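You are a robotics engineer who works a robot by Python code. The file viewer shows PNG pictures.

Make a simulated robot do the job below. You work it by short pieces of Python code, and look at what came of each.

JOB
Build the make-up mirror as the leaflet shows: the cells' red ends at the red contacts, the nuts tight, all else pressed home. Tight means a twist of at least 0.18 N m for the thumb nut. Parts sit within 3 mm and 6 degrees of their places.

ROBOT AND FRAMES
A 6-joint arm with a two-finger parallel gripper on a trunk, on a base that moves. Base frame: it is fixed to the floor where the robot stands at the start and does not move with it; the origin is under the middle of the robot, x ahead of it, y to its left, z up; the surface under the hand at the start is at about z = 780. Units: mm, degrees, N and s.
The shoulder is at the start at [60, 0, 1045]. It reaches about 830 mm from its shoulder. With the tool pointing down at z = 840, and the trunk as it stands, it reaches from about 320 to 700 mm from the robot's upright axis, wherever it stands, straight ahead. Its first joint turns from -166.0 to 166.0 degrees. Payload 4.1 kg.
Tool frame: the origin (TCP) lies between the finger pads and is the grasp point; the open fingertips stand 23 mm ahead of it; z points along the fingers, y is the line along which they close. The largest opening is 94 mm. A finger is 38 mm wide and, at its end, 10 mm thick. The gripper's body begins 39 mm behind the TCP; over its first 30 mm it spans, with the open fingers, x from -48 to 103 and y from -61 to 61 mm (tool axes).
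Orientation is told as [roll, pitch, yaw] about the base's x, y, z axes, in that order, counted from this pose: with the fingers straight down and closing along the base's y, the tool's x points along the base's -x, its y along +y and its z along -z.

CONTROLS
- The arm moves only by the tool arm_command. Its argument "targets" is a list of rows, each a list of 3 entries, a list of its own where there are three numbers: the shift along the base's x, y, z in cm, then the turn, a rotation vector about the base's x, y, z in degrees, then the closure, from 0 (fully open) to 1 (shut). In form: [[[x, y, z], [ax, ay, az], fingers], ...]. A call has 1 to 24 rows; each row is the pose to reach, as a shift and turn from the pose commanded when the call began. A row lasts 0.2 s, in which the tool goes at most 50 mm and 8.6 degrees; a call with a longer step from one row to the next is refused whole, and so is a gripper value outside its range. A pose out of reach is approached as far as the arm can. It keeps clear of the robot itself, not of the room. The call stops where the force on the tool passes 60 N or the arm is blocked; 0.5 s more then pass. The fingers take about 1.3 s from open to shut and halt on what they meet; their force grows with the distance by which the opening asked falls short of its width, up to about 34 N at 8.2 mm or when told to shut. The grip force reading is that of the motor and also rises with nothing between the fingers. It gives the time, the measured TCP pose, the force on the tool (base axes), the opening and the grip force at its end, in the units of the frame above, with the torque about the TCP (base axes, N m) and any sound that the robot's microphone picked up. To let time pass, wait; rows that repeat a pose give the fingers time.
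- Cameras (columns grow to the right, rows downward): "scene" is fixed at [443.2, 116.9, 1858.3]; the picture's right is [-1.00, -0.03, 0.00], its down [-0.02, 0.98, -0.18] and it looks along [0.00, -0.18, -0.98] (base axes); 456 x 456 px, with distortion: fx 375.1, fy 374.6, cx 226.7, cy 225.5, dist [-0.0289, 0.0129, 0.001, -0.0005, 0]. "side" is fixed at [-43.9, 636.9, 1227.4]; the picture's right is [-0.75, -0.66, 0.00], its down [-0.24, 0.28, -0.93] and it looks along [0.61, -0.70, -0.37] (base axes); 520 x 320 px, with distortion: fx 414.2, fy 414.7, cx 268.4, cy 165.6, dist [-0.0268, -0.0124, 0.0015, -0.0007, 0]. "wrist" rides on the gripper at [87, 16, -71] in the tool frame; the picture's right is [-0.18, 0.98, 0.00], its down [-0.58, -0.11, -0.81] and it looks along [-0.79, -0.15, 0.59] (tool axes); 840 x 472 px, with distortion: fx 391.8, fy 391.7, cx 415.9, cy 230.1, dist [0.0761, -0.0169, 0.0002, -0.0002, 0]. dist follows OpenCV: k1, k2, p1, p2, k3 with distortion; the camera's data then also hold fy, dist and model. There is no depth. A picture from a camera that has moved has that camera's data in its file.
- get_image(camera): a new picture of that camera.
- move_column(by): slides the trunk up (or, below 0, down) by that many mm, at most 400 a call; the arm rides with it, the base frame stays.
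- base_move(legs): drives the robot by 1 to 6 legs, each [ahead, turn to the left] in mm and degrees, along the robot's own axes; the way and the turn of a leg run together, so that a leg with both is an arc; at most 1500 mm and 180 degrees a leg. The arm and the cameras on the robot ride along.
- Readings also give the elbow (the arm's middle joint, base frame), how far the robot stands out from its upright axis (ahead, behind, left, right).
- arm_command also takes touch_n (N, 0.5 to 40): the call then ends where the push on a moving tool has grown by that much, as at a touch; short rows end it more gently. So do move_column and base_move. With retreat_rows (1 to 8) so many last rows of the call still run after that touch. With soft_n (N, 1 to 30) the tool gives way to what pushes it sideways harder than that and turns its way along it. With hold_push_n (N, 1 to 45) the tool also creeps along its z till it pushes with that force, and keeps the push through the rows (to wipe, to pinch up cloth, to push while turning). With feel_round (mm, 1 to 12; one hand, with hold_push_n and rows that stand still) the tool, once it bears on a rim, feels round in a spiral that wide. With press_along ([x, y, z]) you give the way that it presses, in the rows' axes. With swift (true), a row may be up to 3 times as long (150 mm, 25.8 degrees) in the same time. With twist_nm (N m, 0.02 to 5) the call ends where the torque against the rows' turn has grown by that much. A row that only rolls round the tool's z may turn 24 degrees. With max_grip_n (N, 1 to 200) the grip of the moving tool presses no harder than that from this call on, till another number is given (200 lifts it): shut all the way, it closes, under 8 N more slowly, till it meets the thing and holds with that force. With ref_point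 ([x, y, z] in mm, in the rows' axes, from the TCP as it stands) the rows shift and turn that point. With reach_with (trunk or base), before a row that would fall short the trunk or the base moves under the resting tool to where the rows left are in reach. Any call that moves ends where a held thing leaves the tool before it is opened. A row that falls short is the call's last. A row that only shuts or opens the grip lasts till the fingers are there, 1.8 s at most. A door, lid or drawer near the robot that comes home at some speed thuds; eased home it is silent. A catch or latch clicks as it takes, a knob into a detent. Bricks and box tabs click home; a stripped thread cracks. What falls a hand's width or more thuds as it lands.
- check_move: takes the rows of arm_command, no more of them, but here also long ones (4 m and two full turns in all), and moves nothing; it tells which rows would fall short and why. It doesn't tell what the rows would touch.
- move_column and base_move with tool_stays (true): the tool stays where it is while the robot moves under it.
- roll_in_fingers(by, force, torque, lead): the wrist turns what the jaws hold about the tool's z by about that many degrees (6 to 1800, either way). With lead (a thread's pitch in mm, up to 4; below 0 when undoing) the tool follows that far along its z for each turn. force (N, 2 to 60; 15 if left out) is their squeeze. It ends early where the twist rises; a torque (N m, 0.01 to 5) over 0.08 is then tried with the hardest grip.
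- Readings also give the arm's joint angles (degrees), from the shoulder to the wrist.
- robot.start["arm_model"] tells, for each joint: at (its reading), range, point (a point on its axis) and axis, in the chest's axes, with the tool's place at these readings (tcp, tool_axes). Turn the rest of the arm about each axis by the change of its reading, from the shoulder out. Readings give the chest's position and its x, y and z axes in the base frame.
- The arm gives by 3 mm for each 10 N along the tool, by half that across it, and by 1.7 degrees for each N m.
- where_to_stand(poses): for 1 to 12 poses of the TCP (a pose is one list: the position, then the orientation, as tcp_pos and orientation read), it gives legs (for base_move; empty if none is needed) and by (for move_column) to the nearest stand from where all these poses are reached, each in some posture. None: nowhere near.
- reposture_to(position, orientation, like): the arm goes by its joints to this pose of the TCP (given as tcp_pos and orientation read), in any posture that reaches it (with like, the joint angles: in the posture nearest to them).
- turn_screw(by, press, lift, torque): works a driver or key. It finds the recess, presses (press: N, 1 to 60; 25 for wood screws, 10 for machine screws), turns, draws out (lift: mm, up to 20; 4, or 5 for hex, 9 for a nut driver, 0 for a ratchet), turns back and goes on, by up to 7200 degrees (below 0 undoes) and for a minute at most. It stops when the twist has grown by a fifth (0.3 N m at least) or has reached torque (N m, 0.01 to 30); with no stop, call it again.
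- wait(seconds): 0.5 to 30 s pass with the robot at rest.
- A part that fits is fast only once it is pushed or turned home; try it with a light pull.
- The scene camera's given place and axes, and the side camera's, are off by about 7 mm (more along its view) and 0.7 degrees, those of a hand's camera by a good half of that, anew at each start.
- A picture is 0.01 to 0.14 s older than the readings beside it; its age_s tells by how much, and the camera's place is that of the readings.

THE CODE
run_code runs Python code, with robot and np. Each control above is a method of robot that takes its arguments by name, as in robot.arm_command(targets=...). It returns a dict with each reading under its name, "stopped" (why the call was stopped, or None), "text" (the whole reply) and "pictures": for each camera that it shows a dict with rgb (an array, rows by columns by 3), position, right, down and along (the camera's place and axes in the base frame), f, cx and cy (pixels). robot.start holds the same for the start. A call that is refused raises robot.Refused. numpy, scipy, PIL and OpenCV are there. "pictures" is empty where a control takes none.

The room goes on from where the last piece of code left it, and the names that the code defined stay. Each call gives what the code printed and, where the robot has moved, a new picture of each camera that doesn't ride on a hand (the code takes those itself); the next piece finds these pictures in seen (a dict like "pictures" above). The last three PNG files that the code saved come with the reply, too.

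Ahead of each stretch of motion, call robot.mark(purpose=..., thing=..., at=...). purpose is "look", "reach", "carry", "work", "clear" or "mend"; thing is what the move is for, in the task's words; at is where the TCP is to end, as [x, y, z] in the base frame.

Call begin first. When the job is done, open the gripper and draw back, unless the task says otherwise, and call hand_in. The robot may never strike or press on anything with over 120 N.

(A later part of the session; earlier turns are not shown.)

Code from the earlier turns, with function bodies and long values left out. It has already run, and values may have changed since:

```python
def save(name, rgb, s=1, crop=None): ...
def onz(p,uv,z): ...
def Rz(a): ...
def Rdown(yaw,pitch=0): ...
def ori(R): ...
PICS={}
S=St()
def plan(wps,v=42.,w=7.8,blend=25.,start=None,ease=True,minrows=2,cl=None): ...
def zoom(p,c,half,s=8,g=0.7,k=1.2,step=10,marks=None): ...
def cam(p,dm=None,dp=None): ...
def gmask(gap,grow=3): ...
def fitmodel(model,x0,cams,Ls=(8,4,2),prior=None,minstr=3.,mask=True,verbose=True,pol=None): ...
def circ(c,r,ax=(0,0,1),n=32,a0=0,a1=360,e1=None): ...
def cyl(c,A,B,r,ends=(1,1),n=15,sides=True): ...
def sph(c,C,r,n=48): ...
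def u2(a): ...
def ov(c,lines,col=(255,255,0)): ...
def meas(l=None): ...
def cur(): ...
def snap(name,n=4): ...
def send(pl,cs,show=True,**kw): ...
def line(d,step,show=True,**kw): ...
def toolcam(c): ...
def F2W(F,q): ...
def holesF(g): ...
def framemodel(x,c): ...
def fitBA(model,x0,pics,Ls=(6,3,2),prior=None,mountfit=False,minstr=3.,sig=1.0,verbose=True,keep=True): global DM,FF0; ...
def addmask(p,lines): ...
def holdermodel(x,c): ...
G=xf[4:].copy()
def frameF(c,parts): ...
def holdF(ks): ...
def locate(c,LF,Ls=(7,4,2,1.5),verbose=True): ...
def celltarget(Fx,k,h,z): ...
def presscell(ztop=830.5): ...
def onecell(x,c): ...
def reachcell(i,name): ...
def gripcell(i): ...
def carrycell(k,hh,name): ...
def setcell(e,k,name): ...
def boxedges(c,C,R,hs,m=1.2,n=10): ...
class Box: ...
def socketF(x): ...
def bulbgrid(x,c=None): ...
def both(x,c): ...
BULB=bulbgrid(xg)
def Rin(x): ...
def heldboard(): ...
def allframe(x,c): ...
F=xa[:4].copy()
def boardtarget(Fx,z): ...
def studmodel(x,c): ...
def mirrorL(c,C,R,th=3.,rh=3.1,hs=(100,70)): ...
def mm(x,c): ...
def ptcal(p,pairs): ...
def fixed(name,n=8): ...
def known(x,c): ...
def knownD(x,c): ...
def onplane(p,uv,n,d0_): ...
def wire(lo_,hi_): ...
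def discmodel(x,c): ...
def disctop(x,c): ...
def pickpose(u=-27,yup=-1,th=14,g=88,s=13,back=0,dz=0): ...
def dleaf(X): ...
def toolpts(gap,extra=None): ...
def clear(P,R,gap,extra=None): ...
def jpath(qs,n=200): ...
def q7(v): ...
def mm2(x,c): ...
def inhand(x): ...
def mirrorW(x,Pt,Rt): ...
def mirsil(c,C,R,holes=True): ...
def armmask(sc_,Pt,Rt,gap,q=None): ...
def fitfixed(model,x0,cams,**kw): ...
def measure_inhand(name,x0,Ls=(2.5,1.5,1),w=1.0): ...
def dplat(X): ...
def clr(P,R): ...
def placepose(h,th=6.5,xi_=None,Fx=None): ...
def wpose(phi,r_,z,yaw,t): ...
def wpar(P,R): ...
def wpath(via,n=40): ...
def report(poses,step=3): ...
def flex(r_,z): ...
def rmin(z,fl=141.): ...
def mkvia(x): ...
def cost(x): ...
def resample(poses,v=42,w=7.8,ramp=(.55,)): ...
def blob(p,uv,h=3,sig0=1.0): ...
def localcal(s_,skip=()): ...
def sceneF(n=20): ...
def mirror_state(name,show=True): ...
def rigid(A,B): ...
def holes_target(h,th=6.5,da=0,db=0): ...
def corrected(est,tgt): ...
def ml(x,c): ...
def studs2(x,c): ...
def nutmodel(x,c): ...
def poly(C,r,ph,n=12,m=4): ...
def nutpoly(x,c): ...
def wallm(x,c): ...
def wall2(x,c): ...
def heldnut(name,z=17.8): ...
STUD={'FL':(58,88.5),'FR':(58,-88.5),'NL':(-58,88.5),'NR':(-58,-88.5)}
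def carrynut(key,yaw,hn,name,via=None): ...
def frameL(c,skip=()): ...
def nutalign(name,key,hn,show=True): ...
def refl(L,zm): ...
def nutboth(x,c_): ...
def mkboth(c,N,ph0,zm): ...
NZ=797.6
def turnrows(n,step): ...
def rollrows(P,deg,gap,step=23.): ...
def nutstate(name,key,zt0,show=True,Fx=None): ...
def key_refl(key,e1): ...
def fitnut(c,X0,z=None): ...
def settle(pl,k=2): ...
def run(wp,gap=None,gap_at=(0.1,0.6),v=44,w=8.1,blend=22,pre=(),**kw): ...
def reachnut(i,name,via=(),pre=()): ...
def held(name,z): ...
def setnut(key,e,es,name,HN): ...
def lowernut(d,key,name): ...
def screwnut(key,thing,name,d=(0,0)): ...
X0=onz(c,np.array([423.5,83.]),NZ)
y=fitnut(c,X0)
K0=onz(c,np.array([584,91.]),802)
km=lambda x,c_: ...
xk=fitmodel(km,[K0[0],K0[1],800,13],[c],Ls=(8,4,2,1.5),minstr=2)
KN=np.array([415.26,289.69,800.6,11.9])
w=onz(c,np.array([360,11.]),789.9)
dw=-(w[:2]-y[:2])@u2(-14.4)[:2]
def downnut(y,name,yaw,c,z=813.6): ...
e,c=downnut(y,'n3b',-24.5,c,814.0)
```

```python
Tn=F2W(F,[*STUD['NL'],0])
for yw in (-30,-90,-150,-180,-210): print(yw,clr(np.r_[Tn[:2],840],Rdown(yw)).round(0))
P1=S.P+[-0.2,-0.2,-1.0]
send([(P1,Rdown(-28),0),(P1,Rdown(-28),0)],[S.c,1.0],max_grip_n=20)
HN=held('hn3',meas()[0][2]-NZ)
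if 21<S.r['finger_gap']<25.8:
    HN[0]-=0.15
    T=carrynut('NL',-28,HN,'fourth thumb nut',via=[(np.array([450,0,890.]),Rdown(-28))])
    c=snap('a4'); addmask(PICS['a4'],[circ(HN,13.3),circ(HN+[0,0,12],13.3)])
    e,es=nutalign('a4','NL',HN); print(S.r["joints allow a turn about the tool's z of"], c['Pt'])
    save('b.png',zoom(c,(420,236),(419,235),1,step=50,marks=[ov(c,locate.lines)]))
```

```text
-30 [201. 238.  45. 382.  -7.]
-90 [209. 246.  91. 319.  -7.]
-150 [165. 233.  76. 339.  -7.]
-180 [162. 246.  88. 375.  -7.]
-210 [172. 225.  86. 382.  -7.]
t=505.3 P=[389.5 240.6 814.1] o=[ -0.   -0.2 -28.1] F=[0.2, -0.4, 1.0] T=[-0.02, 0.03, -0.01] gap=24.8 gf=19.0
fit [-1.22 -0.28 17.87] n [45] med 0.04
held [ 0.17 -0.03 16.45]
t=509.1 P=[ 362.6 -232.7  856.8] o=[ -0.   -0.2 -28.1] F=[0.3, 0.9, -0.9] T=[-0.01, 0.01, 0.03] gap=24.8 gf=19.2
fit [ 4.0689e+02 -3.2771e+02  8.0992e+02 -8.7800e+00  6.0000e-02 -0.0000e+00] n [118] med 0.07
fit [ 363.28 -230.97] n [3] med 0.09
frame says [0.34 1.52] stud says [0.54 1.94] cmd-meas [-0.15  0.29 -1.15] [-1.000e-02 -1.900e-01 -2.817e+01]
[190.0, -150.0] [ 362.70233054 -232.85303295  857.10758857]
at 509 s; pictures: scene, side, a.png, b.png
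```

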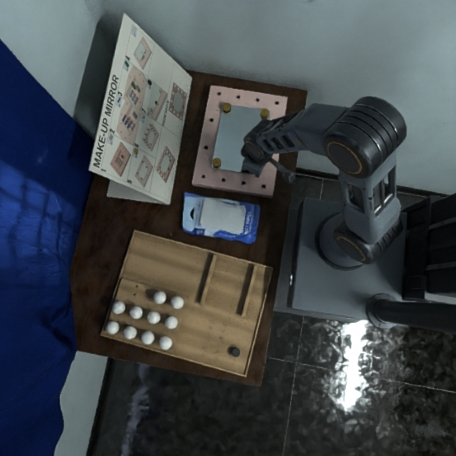

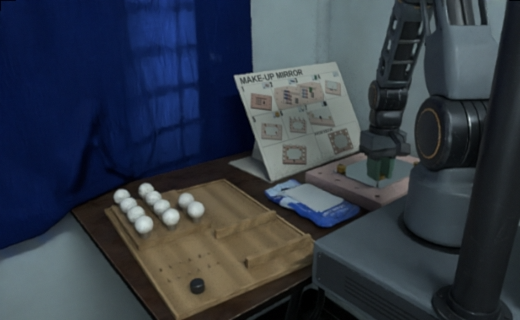

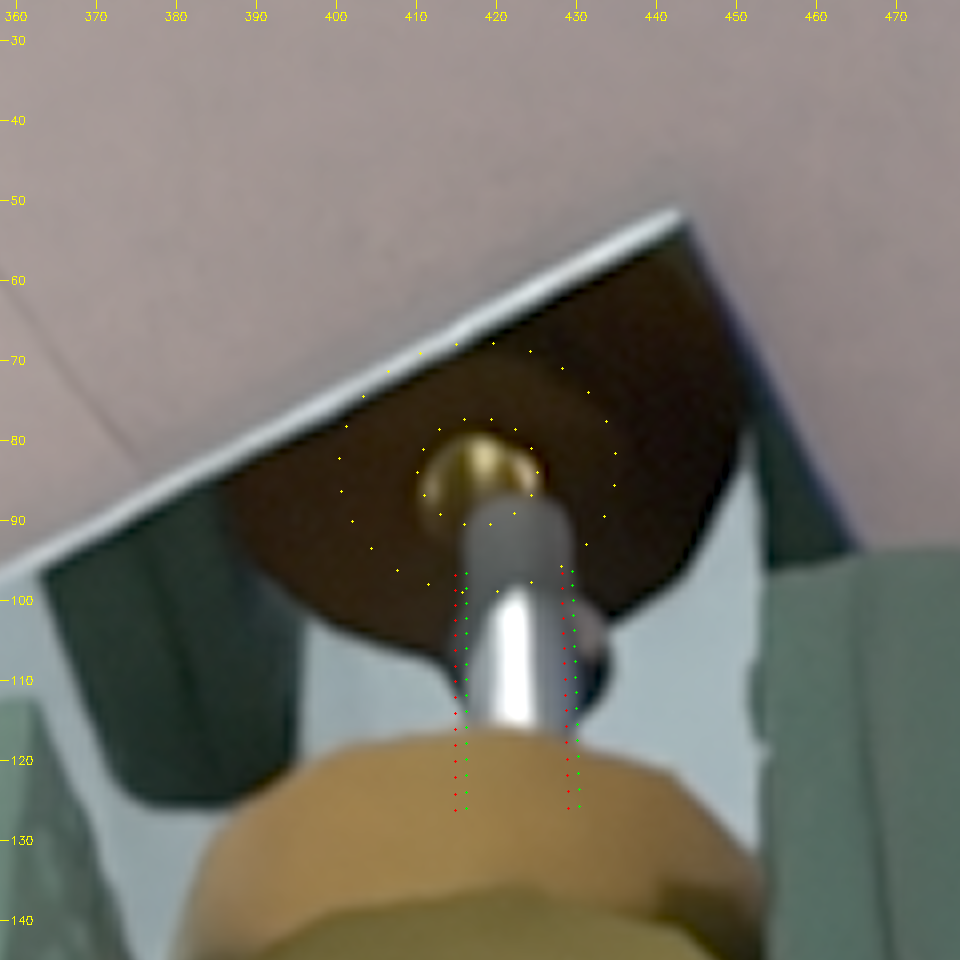

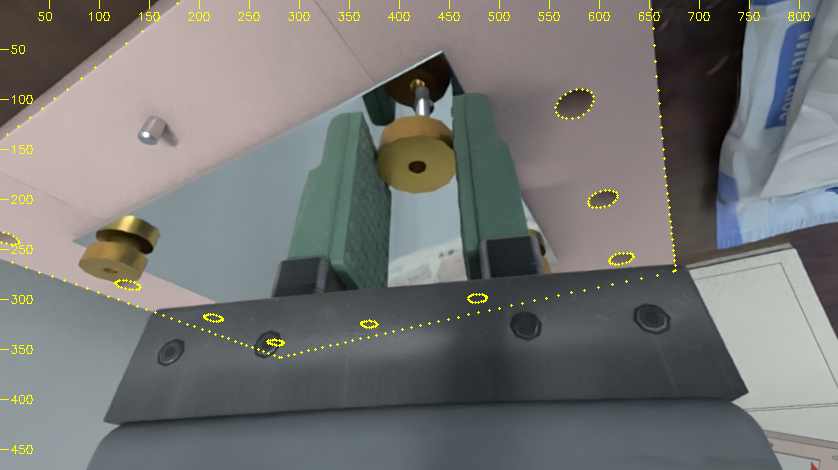

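```python
d=(e+es)/2-0.5*(S.P-meas()[0])[:2]
line([d[0],d[1],-2.4],1.6)
c=snap('a4b'); addmask(PICS['a4b'],[circ(HN,13.3),circ(HN+[0,0,12],13.3)])
e,es=nutalign('a4b','NL',HN)
import shutil; shutil.copy('a.png','b.png')
em=(e+es)/2
if np.linalg.norm(em)<1.0:
    x,Sx,c=lowernut(em*0.5,'NL','a4c')
```

```text
t=509.8 P=[ 362.3 -231.1  854. ] o=[ -0.   -0.2 -28.1] F=[-0.3, -0.2, -0.2] T=[-0.01, 0.01, -0.03] gap=24.8 gf=19.7
fit [ 4.0695e+02 -3.2754e+02  8.0961e+02 -8.7400e+00 -1.0000e-02 -1.0000e-02] n [101] med 0.08
fit [ 363.07 -231.26] n [0] med 0.00
frame says [ 0.59 -0.05] stud says [ 0.59 -0.05] cmd-meas [ 0.56  0.22 -0.43] [ -0.04  -0.16 -28.11]
t=511.9 P=[ 362.9 -230.8  845.9] o=[ -0.   -0.2 -28.1] F=[-0.5, -0.2, 0.1] T=[-0.06, 0.0, -0.02] gap=24.8 gf=19.3
   >> ["stopped in row 8: the force on the tool changed by as much as was asked; the commanded pose now lies on the row's line, as far along as the tool got"]
nut top over mirror 15.77 phase 0.7 med 0.10 nut-stud [0.39 0.19] in tool [ 0.09 -0.07 16.57] stud-tcp [-0.46 -0.25]
[ 363.31692493 -230.95178624  845.88856014] [ 362.88423105 -230.7932171   845.88856014]
at 512 s; pictures: scene, side, b.png, a.png
```

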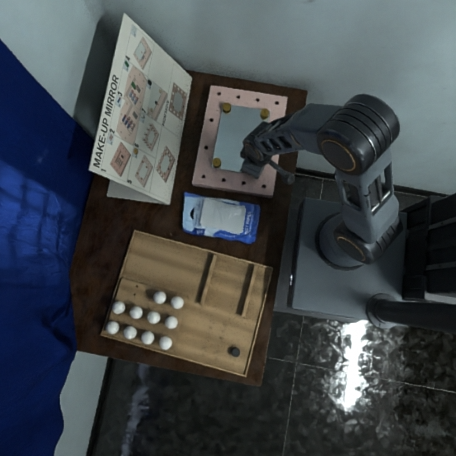

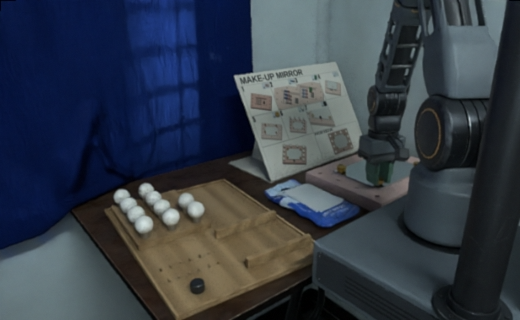

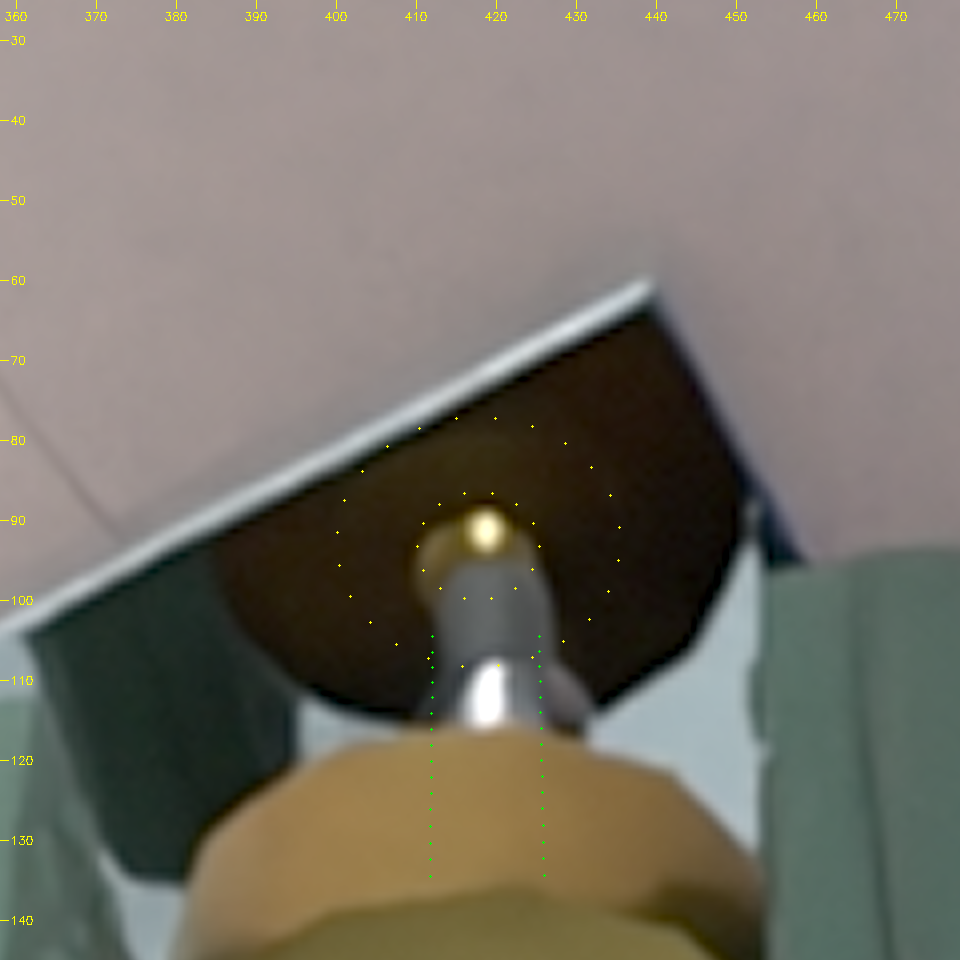

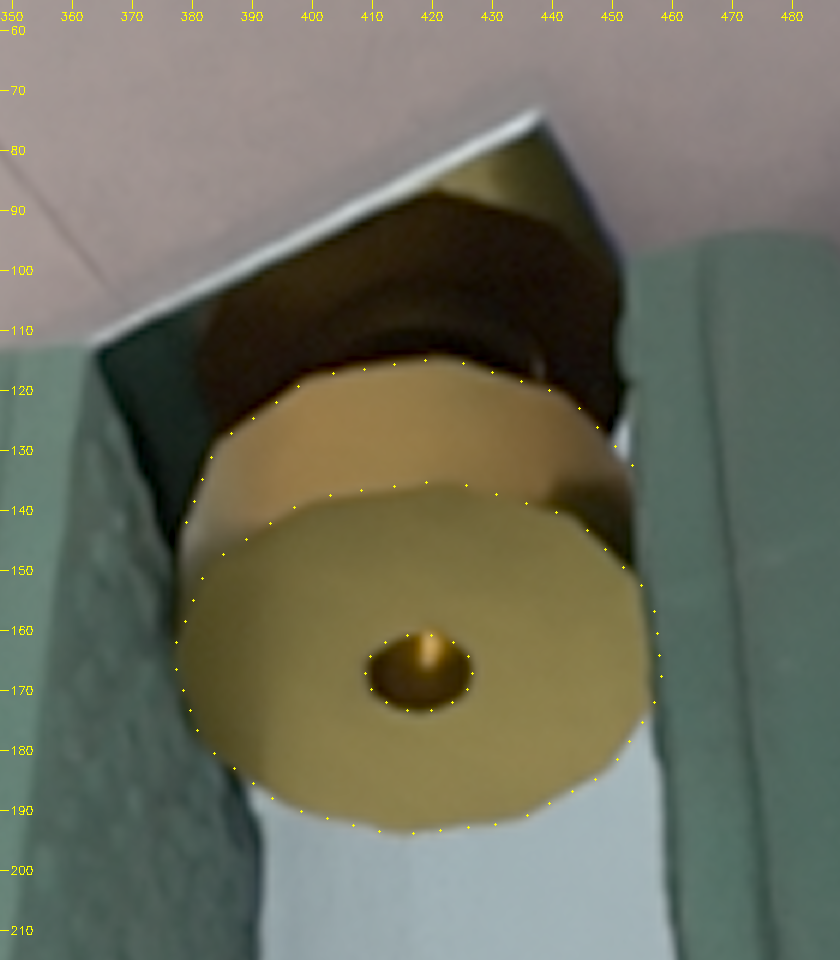

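```python
r=screwnut('NL','fourth thumb nut','a4d',(-0.3,0.1))
```

```text
t=512.1 P=[ 362.9 -230.8  845.9] o=[ -0.   -0.2 -28.1] F=[0.4, 0.6, 0.7] T=[-0.02, -0.02, 0.01] gap=24.8 gf=19.5
t=571.0 P=[ 362.6 -231.2  842.7] o=[ -0.4   0.3 171.1] F=[-0.3, -1.1, -0.5] T=[-0.01, 0.04, 0.0] gap=38.8 gf=0.0
   >> ['mean force: [0.17, 0.14, 0.0]', 'fingers rolled: 1060.0', 'strokes: 7']
nut top over mirror 13.73 phase 21.9 med 0.18 nut-stud [-0.03  0.72] in tool [-0.54 -0.07 15.18] stud-tcp [-0.41 -0.48]
t=623.4 P=[ 362.5 -230.3  840.9] o=[   0.3    0.3 -105.9] F=[0.6, -0.6, 0.1] T=[-0.03, 0.03, 0.03] gap=38.9 gf=0.0
   >> ['mean force: [-0.08, -0.27, 0.09]', 'fingers rolled: 441.0', 'strokes: 6', 'stopped: it turns too hard, or the strokes slip, at about 0.28 N m']
nut top over mirror 12.20 phase 22.5 med 0.10 nut-stud [-0.24 -0.14] in tool [-1.38 -0.09 14.58] stud-tcp [-0.13 -1.11]
at 623 s; pictures: scene, side, a.png
```

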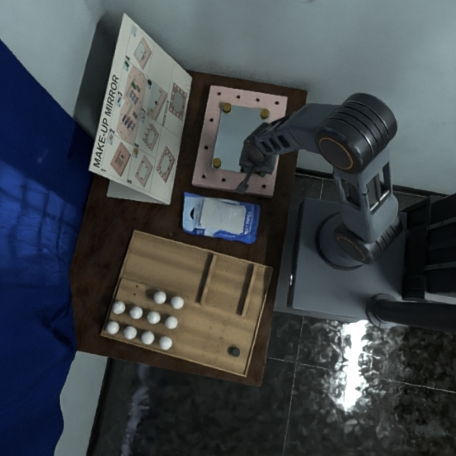

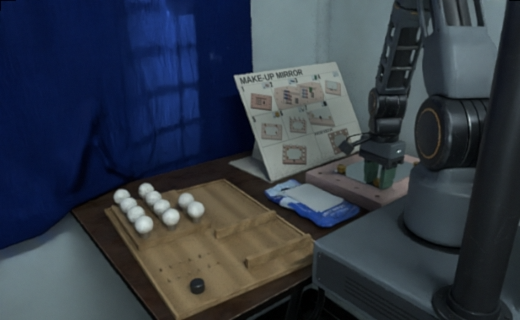

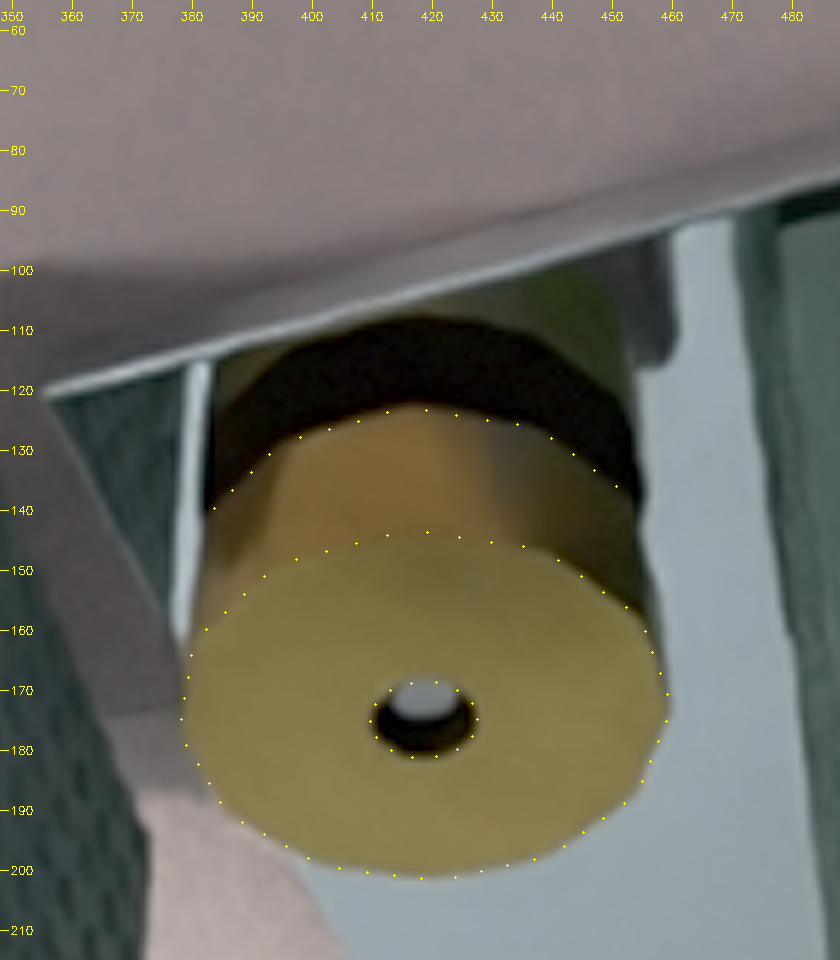

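```python
print(np.array(BULB).round(1))
TY=-14.4; BZ=825.5; BR=17.3; GZ=13.0
def reachbulb(i,name,pre=(),pitch=0,via=(),ztop=905,gap=42):
    X=np.array(BULB[i]); R=Rdown(TY,pitch); G_=np.r_[X[:2],BZ]-R@[0,0,GZ]
    robot.mark(purpose='reach',thing=name,at=[float(v) for v in G_])
    P0,R0_=(S.P,S.R) if not pre else pre[-1][:2]
    wp=[(np.r_[P0[:2],ztop],R0_)]+list(via)+[(G_+[0,0,68],R),(G_+[0,0,36+abs(pitch)*.3],R)]
    run(wp,gap=gap,pre=pre)
    return snap('b%d'%i)
c=reachbulb(0,'first bulb',ztop=892)
x=fitmodel(lambda x,c_:sph(c_,[x[0],x[1],BZ],x[2]),[*BULB[0][:2],BR],[c],Ls=(10,5,2.5,1.5),minstr=2)
print('offset',x[:2]-c['Pt'][:2],'cmd-meas',S.P-c['Pt'])
save('a.png',zoom(c,(420,120),(230,120),3,step=20,k=1.0,g=1.0,marks=[ov(c,sph(c,[x[0],x[1],BZ],x[2]))]+[ov(c,sph(c,b[:3],BR),(255,0,0)) for b in BULB[1:]]))
```

```text
[[577.  155.8 825.5]
 [625.4 143.4 825.5]
 [590.7 209.1 825.5]
 [639.1 196.7 825.5]
 [687.5 184.3 825.5]
 [735.8 171.9 825.5]
 [604.3 262.5 825.5]
 [652.7 250.1 825.5]
 [701.1 237.6 825.5]
 [749.5 225.2 825.5]]
t=627.1 P=[576.8 156.7 873.1] o=[ -0.1  -0.2 -14.7] F=[0.4, -0.3, 0.4] T=[0.01, 0.01, 0.02] gap=41.8 gf=0.1
fit [577.19 157.09  17.18] n [35] med 0.11
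offset [0.34038047 0.80056375] cmd-meas [ 0.14025075 -0.47547741  1.59626686]
at 627 s; pictures: scene, side, a.png
```

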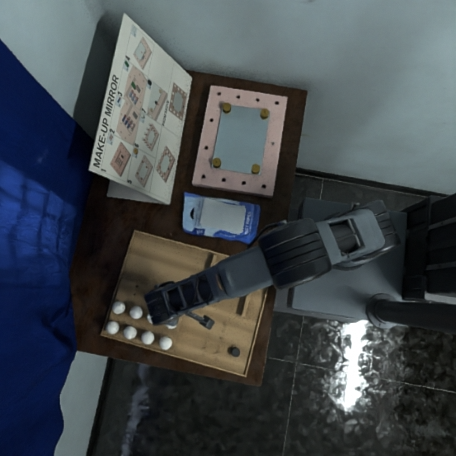

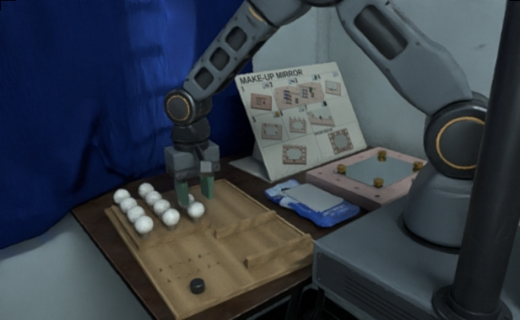

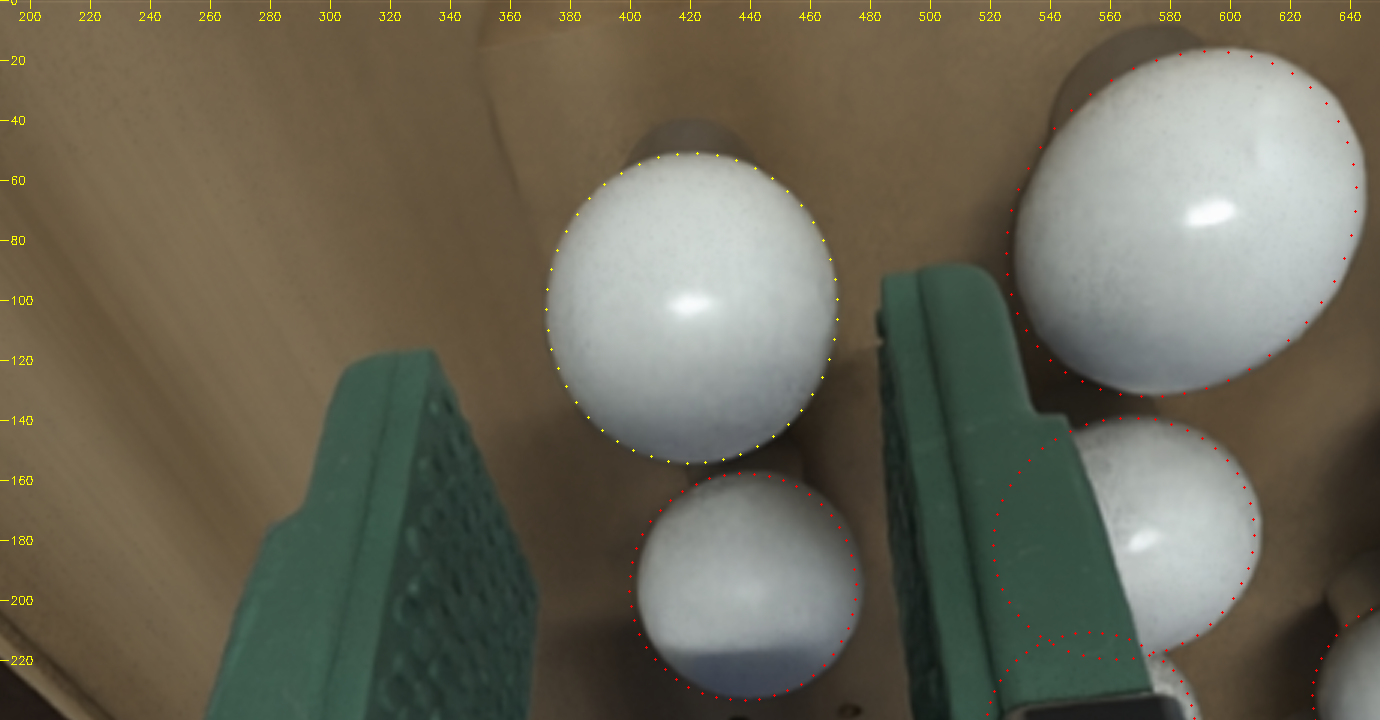

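```python
def gripbulb(x,c,name,grip=25):
    R=S.R; G_=np.r_[x[:2],BZ]-R@[0,0,GZ]
    T=np.r_[G_[:2]+0.5*(S.P-c['Pt'])[:2],G_[2]]; z0=S.P[2]
    pl=[(np.r_[T[:2],z],R,0) for z in (z0-8,z0-22,T[2]+3,T[2],T[2])]
    send(pl,[S.c]*4+[1.0],max_grip_n=grip)
    return snap(name)
c=gripbulb(x,c,'hb0'); t=toolcam(c); t['mask']=gmask(c['gap'],1)
xb=fitmodel(lambda x,c_:sph(c_,x,17.2),[0,0,GZ],[t],Ls=(8,4,2,1.5),minstr=2)
print(c['Pt'],c['Pt']+c['Rt']@xb)
save('a.png',zoom(t,(420,130),(130,120),4,step=20,k=1.2,g=.8,marks=[ov(t,sph(t,xb,17.2))]))
```

```text
t=629.5 P=[577.3 156.3 836.9] o=[ -0.1  -0.2 -14.8] F=[-0.4, -0.6, 0.1] T=[-0.02, -0.03, -0.01] gap=33.2 gf=20.4
fit [ 0.2   0.07 11.84] n [25] med 0.15
[577.07064927 155.89341016 837.06949977] [576.92038657 155.97260534 825.22671805]
at 630 s; pictures: scene, side, a.png
```

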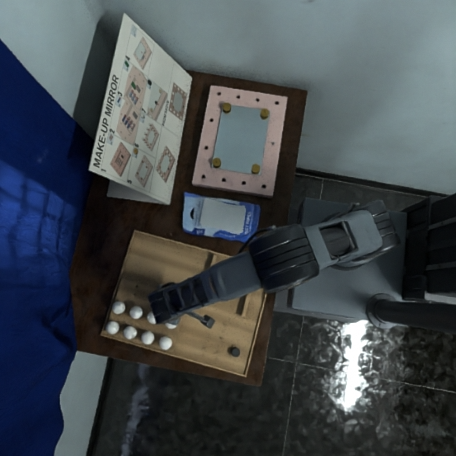

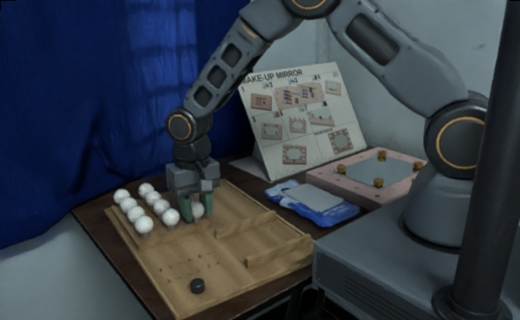

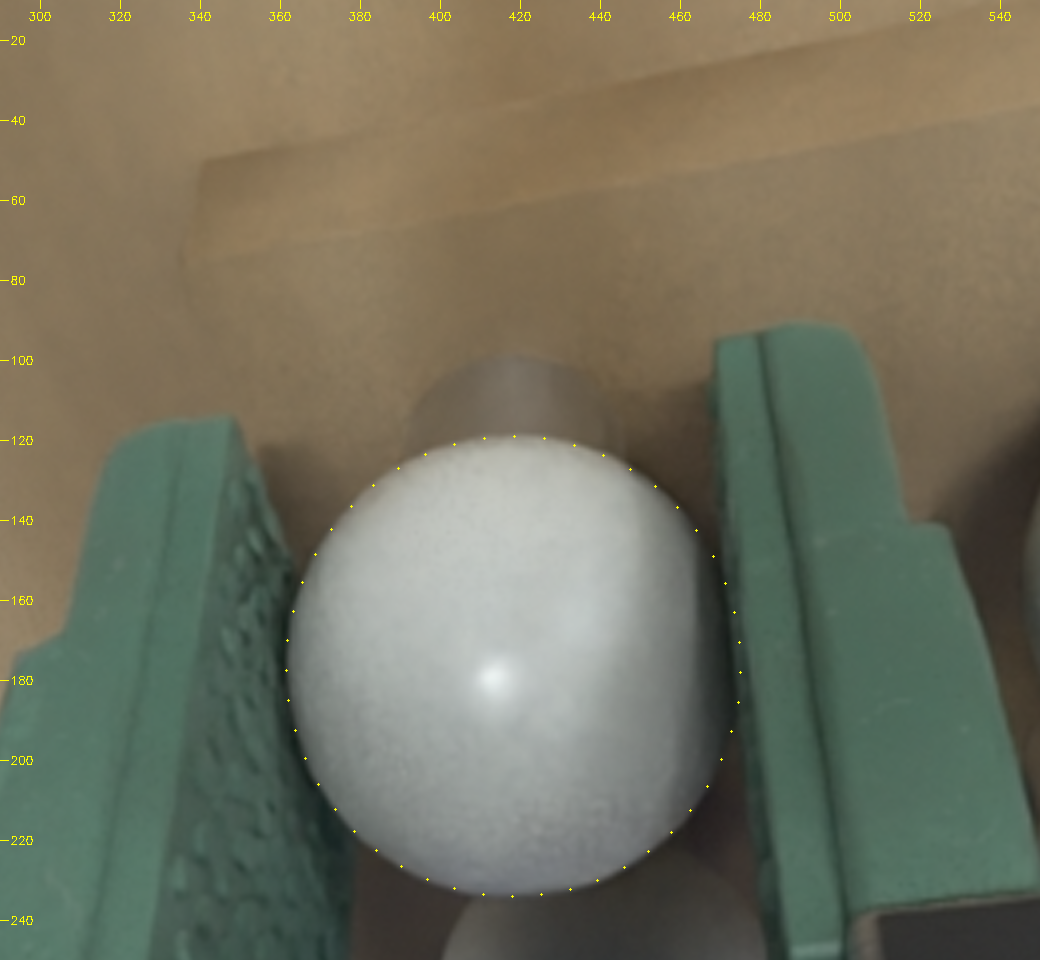

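```python
F2=np.array([406.7,-327.8,809.7,-8.78]); HF=np.array(holesF(G)); print(HF.round(1))
def carrybulb(h,yaw,hb,name,pitch=0,tip=39.5,above=12,zc=905,via=()):
    R=Rdown(yaw,pitch); Hh=F2W(F2,[HF[h][0],HF[h][1],0]); T=Hh+[0,0,tip+above]-R@hb
    robot.mark(purpose='carry',thing=name,at=[float(v) for v in Hh+[0,0,26.3]-R@hb])
    P0,Ra=cur(); pre=[(P0+[0,0,6],Ra,0),(P0+[0,0,22],Ra,0)]
    wp=[(np.r_[P0[:2],zc],Ra)]+list(via)+[(np.r_[T[:2],max(zc,T[2]+30)],R),(T+[0,0,10],R)]
    pl=plan(wp,v=44,w=8.1,blend=22,start=pre[-1][:2])
    pl=pre+pl+[(T+[0,0,3.5],R,1),(T,R,1)]
    cl=np.min([clr(p,r) for p,r,_ in pl[3:]+[(T-[0,0,26],R,1)]],0); print('clear',cl.round(0),len(pl))
    assert cl[:3].min()>12
    nc=int(np.ceil(len(pl)/24)); per=int(np.ceil(len(pl)/nc))
    for i in range(0,len(pl),per):
        r=send(pl[i:i+per],[1.0]*len(pl[i:i+per]))
        if r['stopped']: break
    return T
HB=np.array([0.2,0.0,11.85])
T=carrybulb(4,-98.8,HB,'first bulb')
c=snap('p0'); t=toolcam(c)
save('a.png',zoom(c,(420,120),(90,120),4,step=20,k=1.2,g=.8))
save('b.png',zoom(c,(420,236),(419,235),1,step=50))
```

```text
[[  90.  135.    0.]
 [  30.  135.    0.]
 [ -30.  135.    0.]
 [ -90.  135.    0.]
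 [  90. -135.    0.]
 [  30. -135.    0.]
 [ -30. -135.    0.]
 [ -90. -135.    0.]
 [  98.   45.    0.]
 [  98.  -45.    0.]]
clear [ 78.  30. 211.  39.   0.] 22
t=634.4 P=[ 475.  -475.6  872.5] o=[ -0.2   0.2 -98.9] F=[0.2, -0.6, -0.1] T=[0.01, 0.02, -0.01] gap=33.2 gf=20.2
at 634 s; pictures: scene, side, a.png, b.png
```

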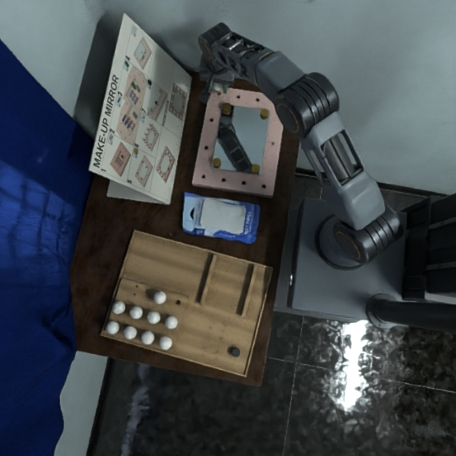

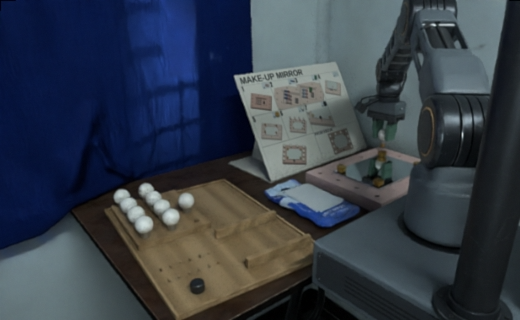

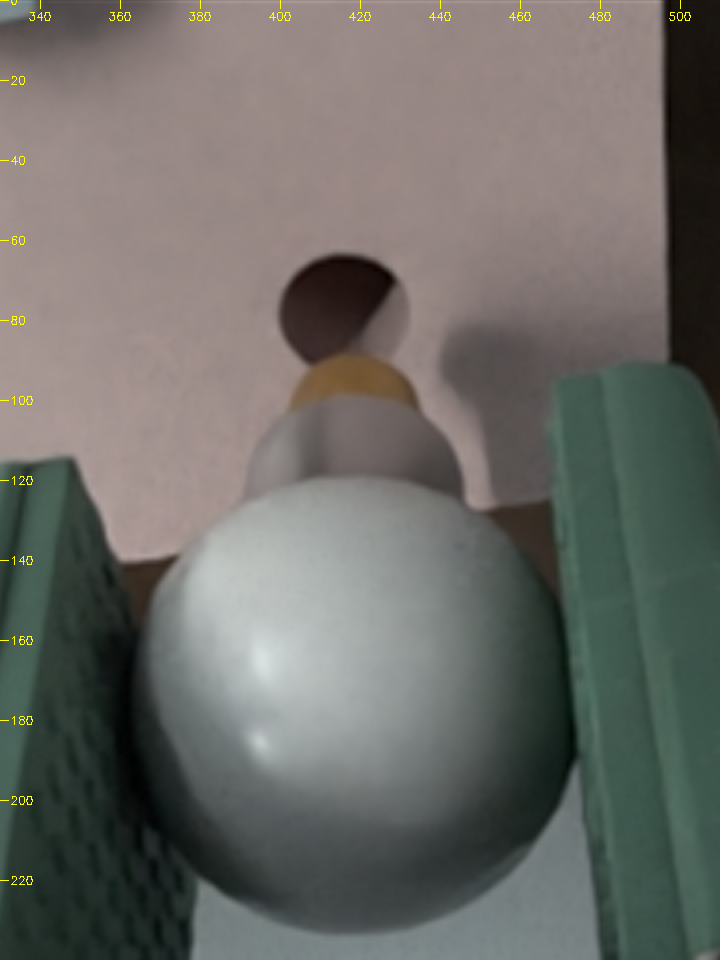

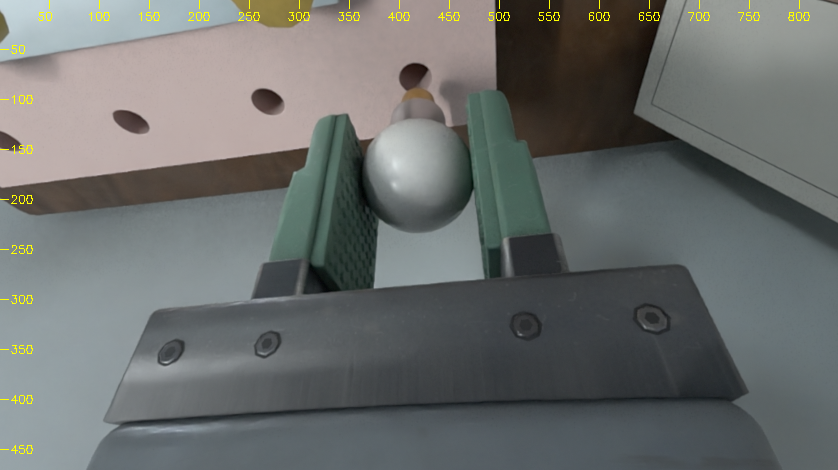

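```python
def arc(c,C,r,ax,a=70,n=14):
    v=c['position']-C; e1=v-ax*(v@ax); e1/=np.linalg.norm(e1); return circ(C,r,ax,n,-a,a,e1)
def bulbm(C,ax,c,dn=26.3,rn=9.,dp=38.3,rp=6.):
    return sph(c,C,17.2)+[arc(c,C+ax*dn,rn,ax,80,18),arc(c,C+ax*dp,rp,ax,75,16)]
ez=np.array([0,0,1.])
t0=toolcam(cam(PICS['hb0'])); t0['mask']=gmask(t0['gap'],1)
x0_=fitmodel(lambda x,c_:bulbm(x[:3],ez,c_,x[3],x[4])[:2],[0.2,0,11.85,26.3,9],[t0],Ls=(4,2,1.5),minstr=1)
t=toolcam(c); t['mask']=gmask(c['gap'],1)
x1_=fitmodel(lambda x,c_:bulbm(x[:3],ez,c_,x[3],x[4],x[5],x[6]),[0.2,0,11.85,26.3,9,38.3,6],[t],Ls=(4,2,1.5),minstr=1.5)
addmask(PICS['p0'],sph(t,x1_[:3],17.5)+[circ(x1_[:3]+ez*26,9.5),circ(x1_[:3]+ez*38,6.5)])
c=cam(PICS['p0']); Fx=locate(c,frameL(c))
hx=fitmodel(lambda x,c_:[circ([x[0],x[1],Fx[2]],x[2],n=30)],[*F2W(Fx,HF[4])[:2],6.2],[c],Ls=(3,2,1.5))
print(F2W(Fx,HF[4]), c['Pt']+c['Rt']@(x1_[:3]+ez*x1_[5]), S.P-c['Pt'])
save('a.png',zoom(c,(420,100),(60,50),8,step=20,k=1.2,g=.8,marks=[ov(t,bulbm(x1_[:3],ez,t,*x1_[3:])),ov(c,locate.lines,(255,0,0))]))
```

```text
fit [ 0.24  0.05 11.82 26.63  8.98] n [33] med 0.16
fit [-0.08  0.14 12.16 26.25  9.34 36.83  5.74] n [47] med 0.16
fit [ 4.0595e+02 -3.2775e+02  8.0930e+02 -8.6700e+00 -0.0000e+00 -2.0000e-02] n [86] med 0.07
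fit [ 474.6  -474.77    6.19] n [19] med 0.04
[ 474.56577375 -474.77364605  809.29688768] [ 475.30863991 -475.35165703  823.27185069] [-0.31369139  0.31770593  0.78615168]
at 634 s; pictures: a.png
```

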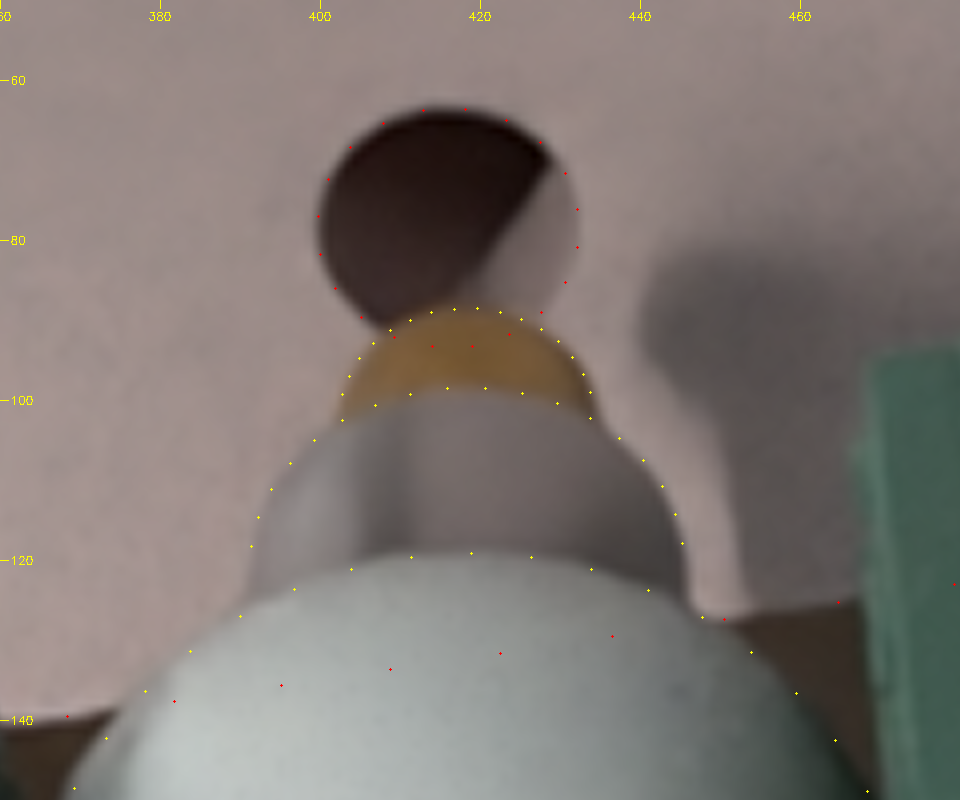

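```python
def lower(d,zs,**kw):
    P0=S.P+[d[0],d[1],0]; R0_=S.R.copy()
    r=send([(P0-[0,0,z],S.R,0) for z in zs],[1.0]*len(zs),**kw)
    if r['stopped']: S.P=np.r_[P0[:2],meas()[0][2]]; S.R=R0_
    return r
r=lower([-0.55,0.4],[4,8,11,13,15,17,18.5,20,21.5,23,24.5,26],touch_n=4)
c=snap('p0b'); print(c['Pt'], 'neck over frame',c['Pt'][2]-12.16-26.25-809.3)
save('a.png',zoom(c,(420,120),(80,70),6,step=20,k=1.2,g=.8))
```

```text
t=636.6 P=[ 475.2 -474.4  854.4] o=[ -0.1   0.2 -98.9] F=[1.5, 0.2, -3.1] T=[0.02, -0.04, 0.0] gap=33.2 gf=20.0
   >> ["stopped in row 8: the force on the tool changed by as much as was asked; the commanded pose now lies on the row's line, as far along as the tool got"]
[ 475.32292898 -474.38299203  854.54246912] neck over frame 6.8324691248635645
at 637 s; pictures: scene, side, a.png
```

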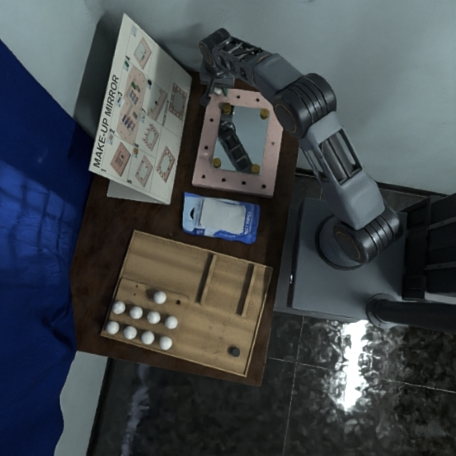

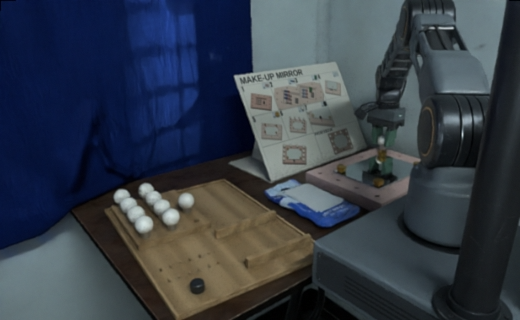

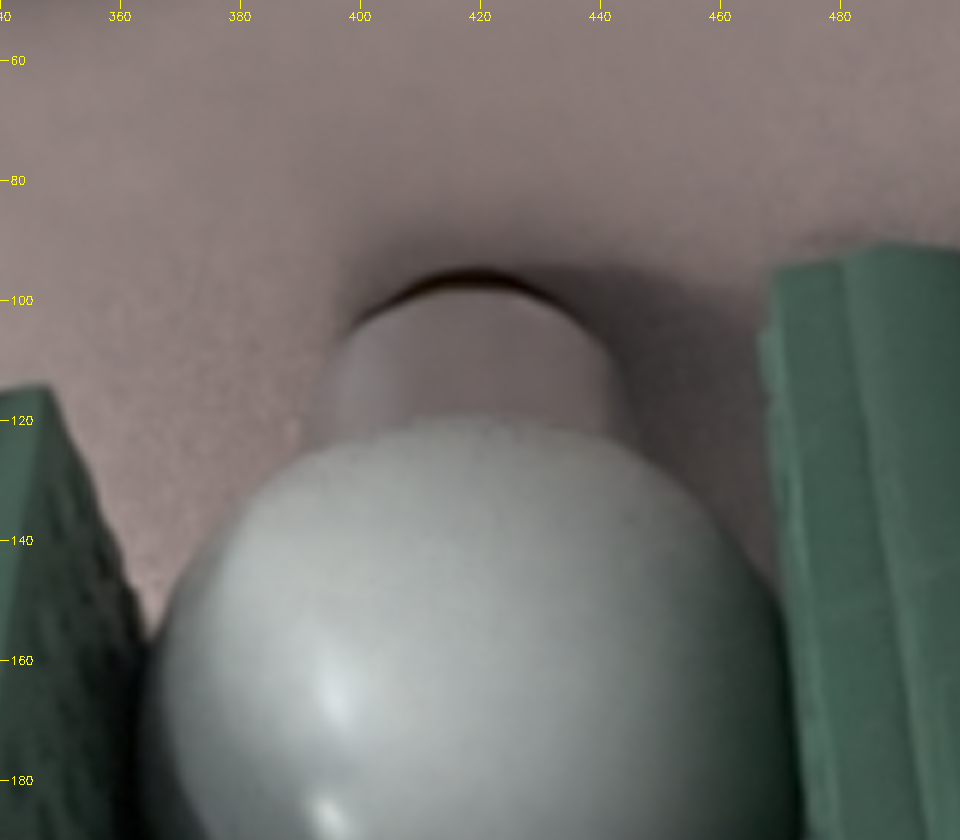

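```python
robot.mark(purpose='work',thing='first bulb',at=[S.P[0],S.P[1],847.7])
r=lower([0,0],[1.3*(i+1) for i in range(11)],touch_n=22)
c=snap('p0c'); t=toolcam(c); t['mask']=gmask(c['gap'],1)
xb=fitmodel(lambda x,c_:sph(c_,x,17.2),[0,0,11.5],[t],Ls=(8,4,2,1.5),minstr=2)
print(c['Pt'], 'neck over frame',c['Pt'][2]-xb[2]-26.25-809.3)
save('a.png',zoom(c,(420,120),(80,70),6,step=20,k=1.2,g=.8))
```

```text
t=639.0 P=[ 474.1 -476.2  847.8] o=[  0.3   0.1 -98.9] F=[1.6, 1.9, 10.8] T=[0.07, -0.06, 0.0] gap=33.2 gf=20.2
   >> ['heard: snap']
fit [ 0.22  0.08 11.88] n [19] med 0.21
[ 474.52989619 -476.14280717  848.21555512] neck over frame 0.7819531101656594
at 639 s; pictures: scene, side, a.png
```

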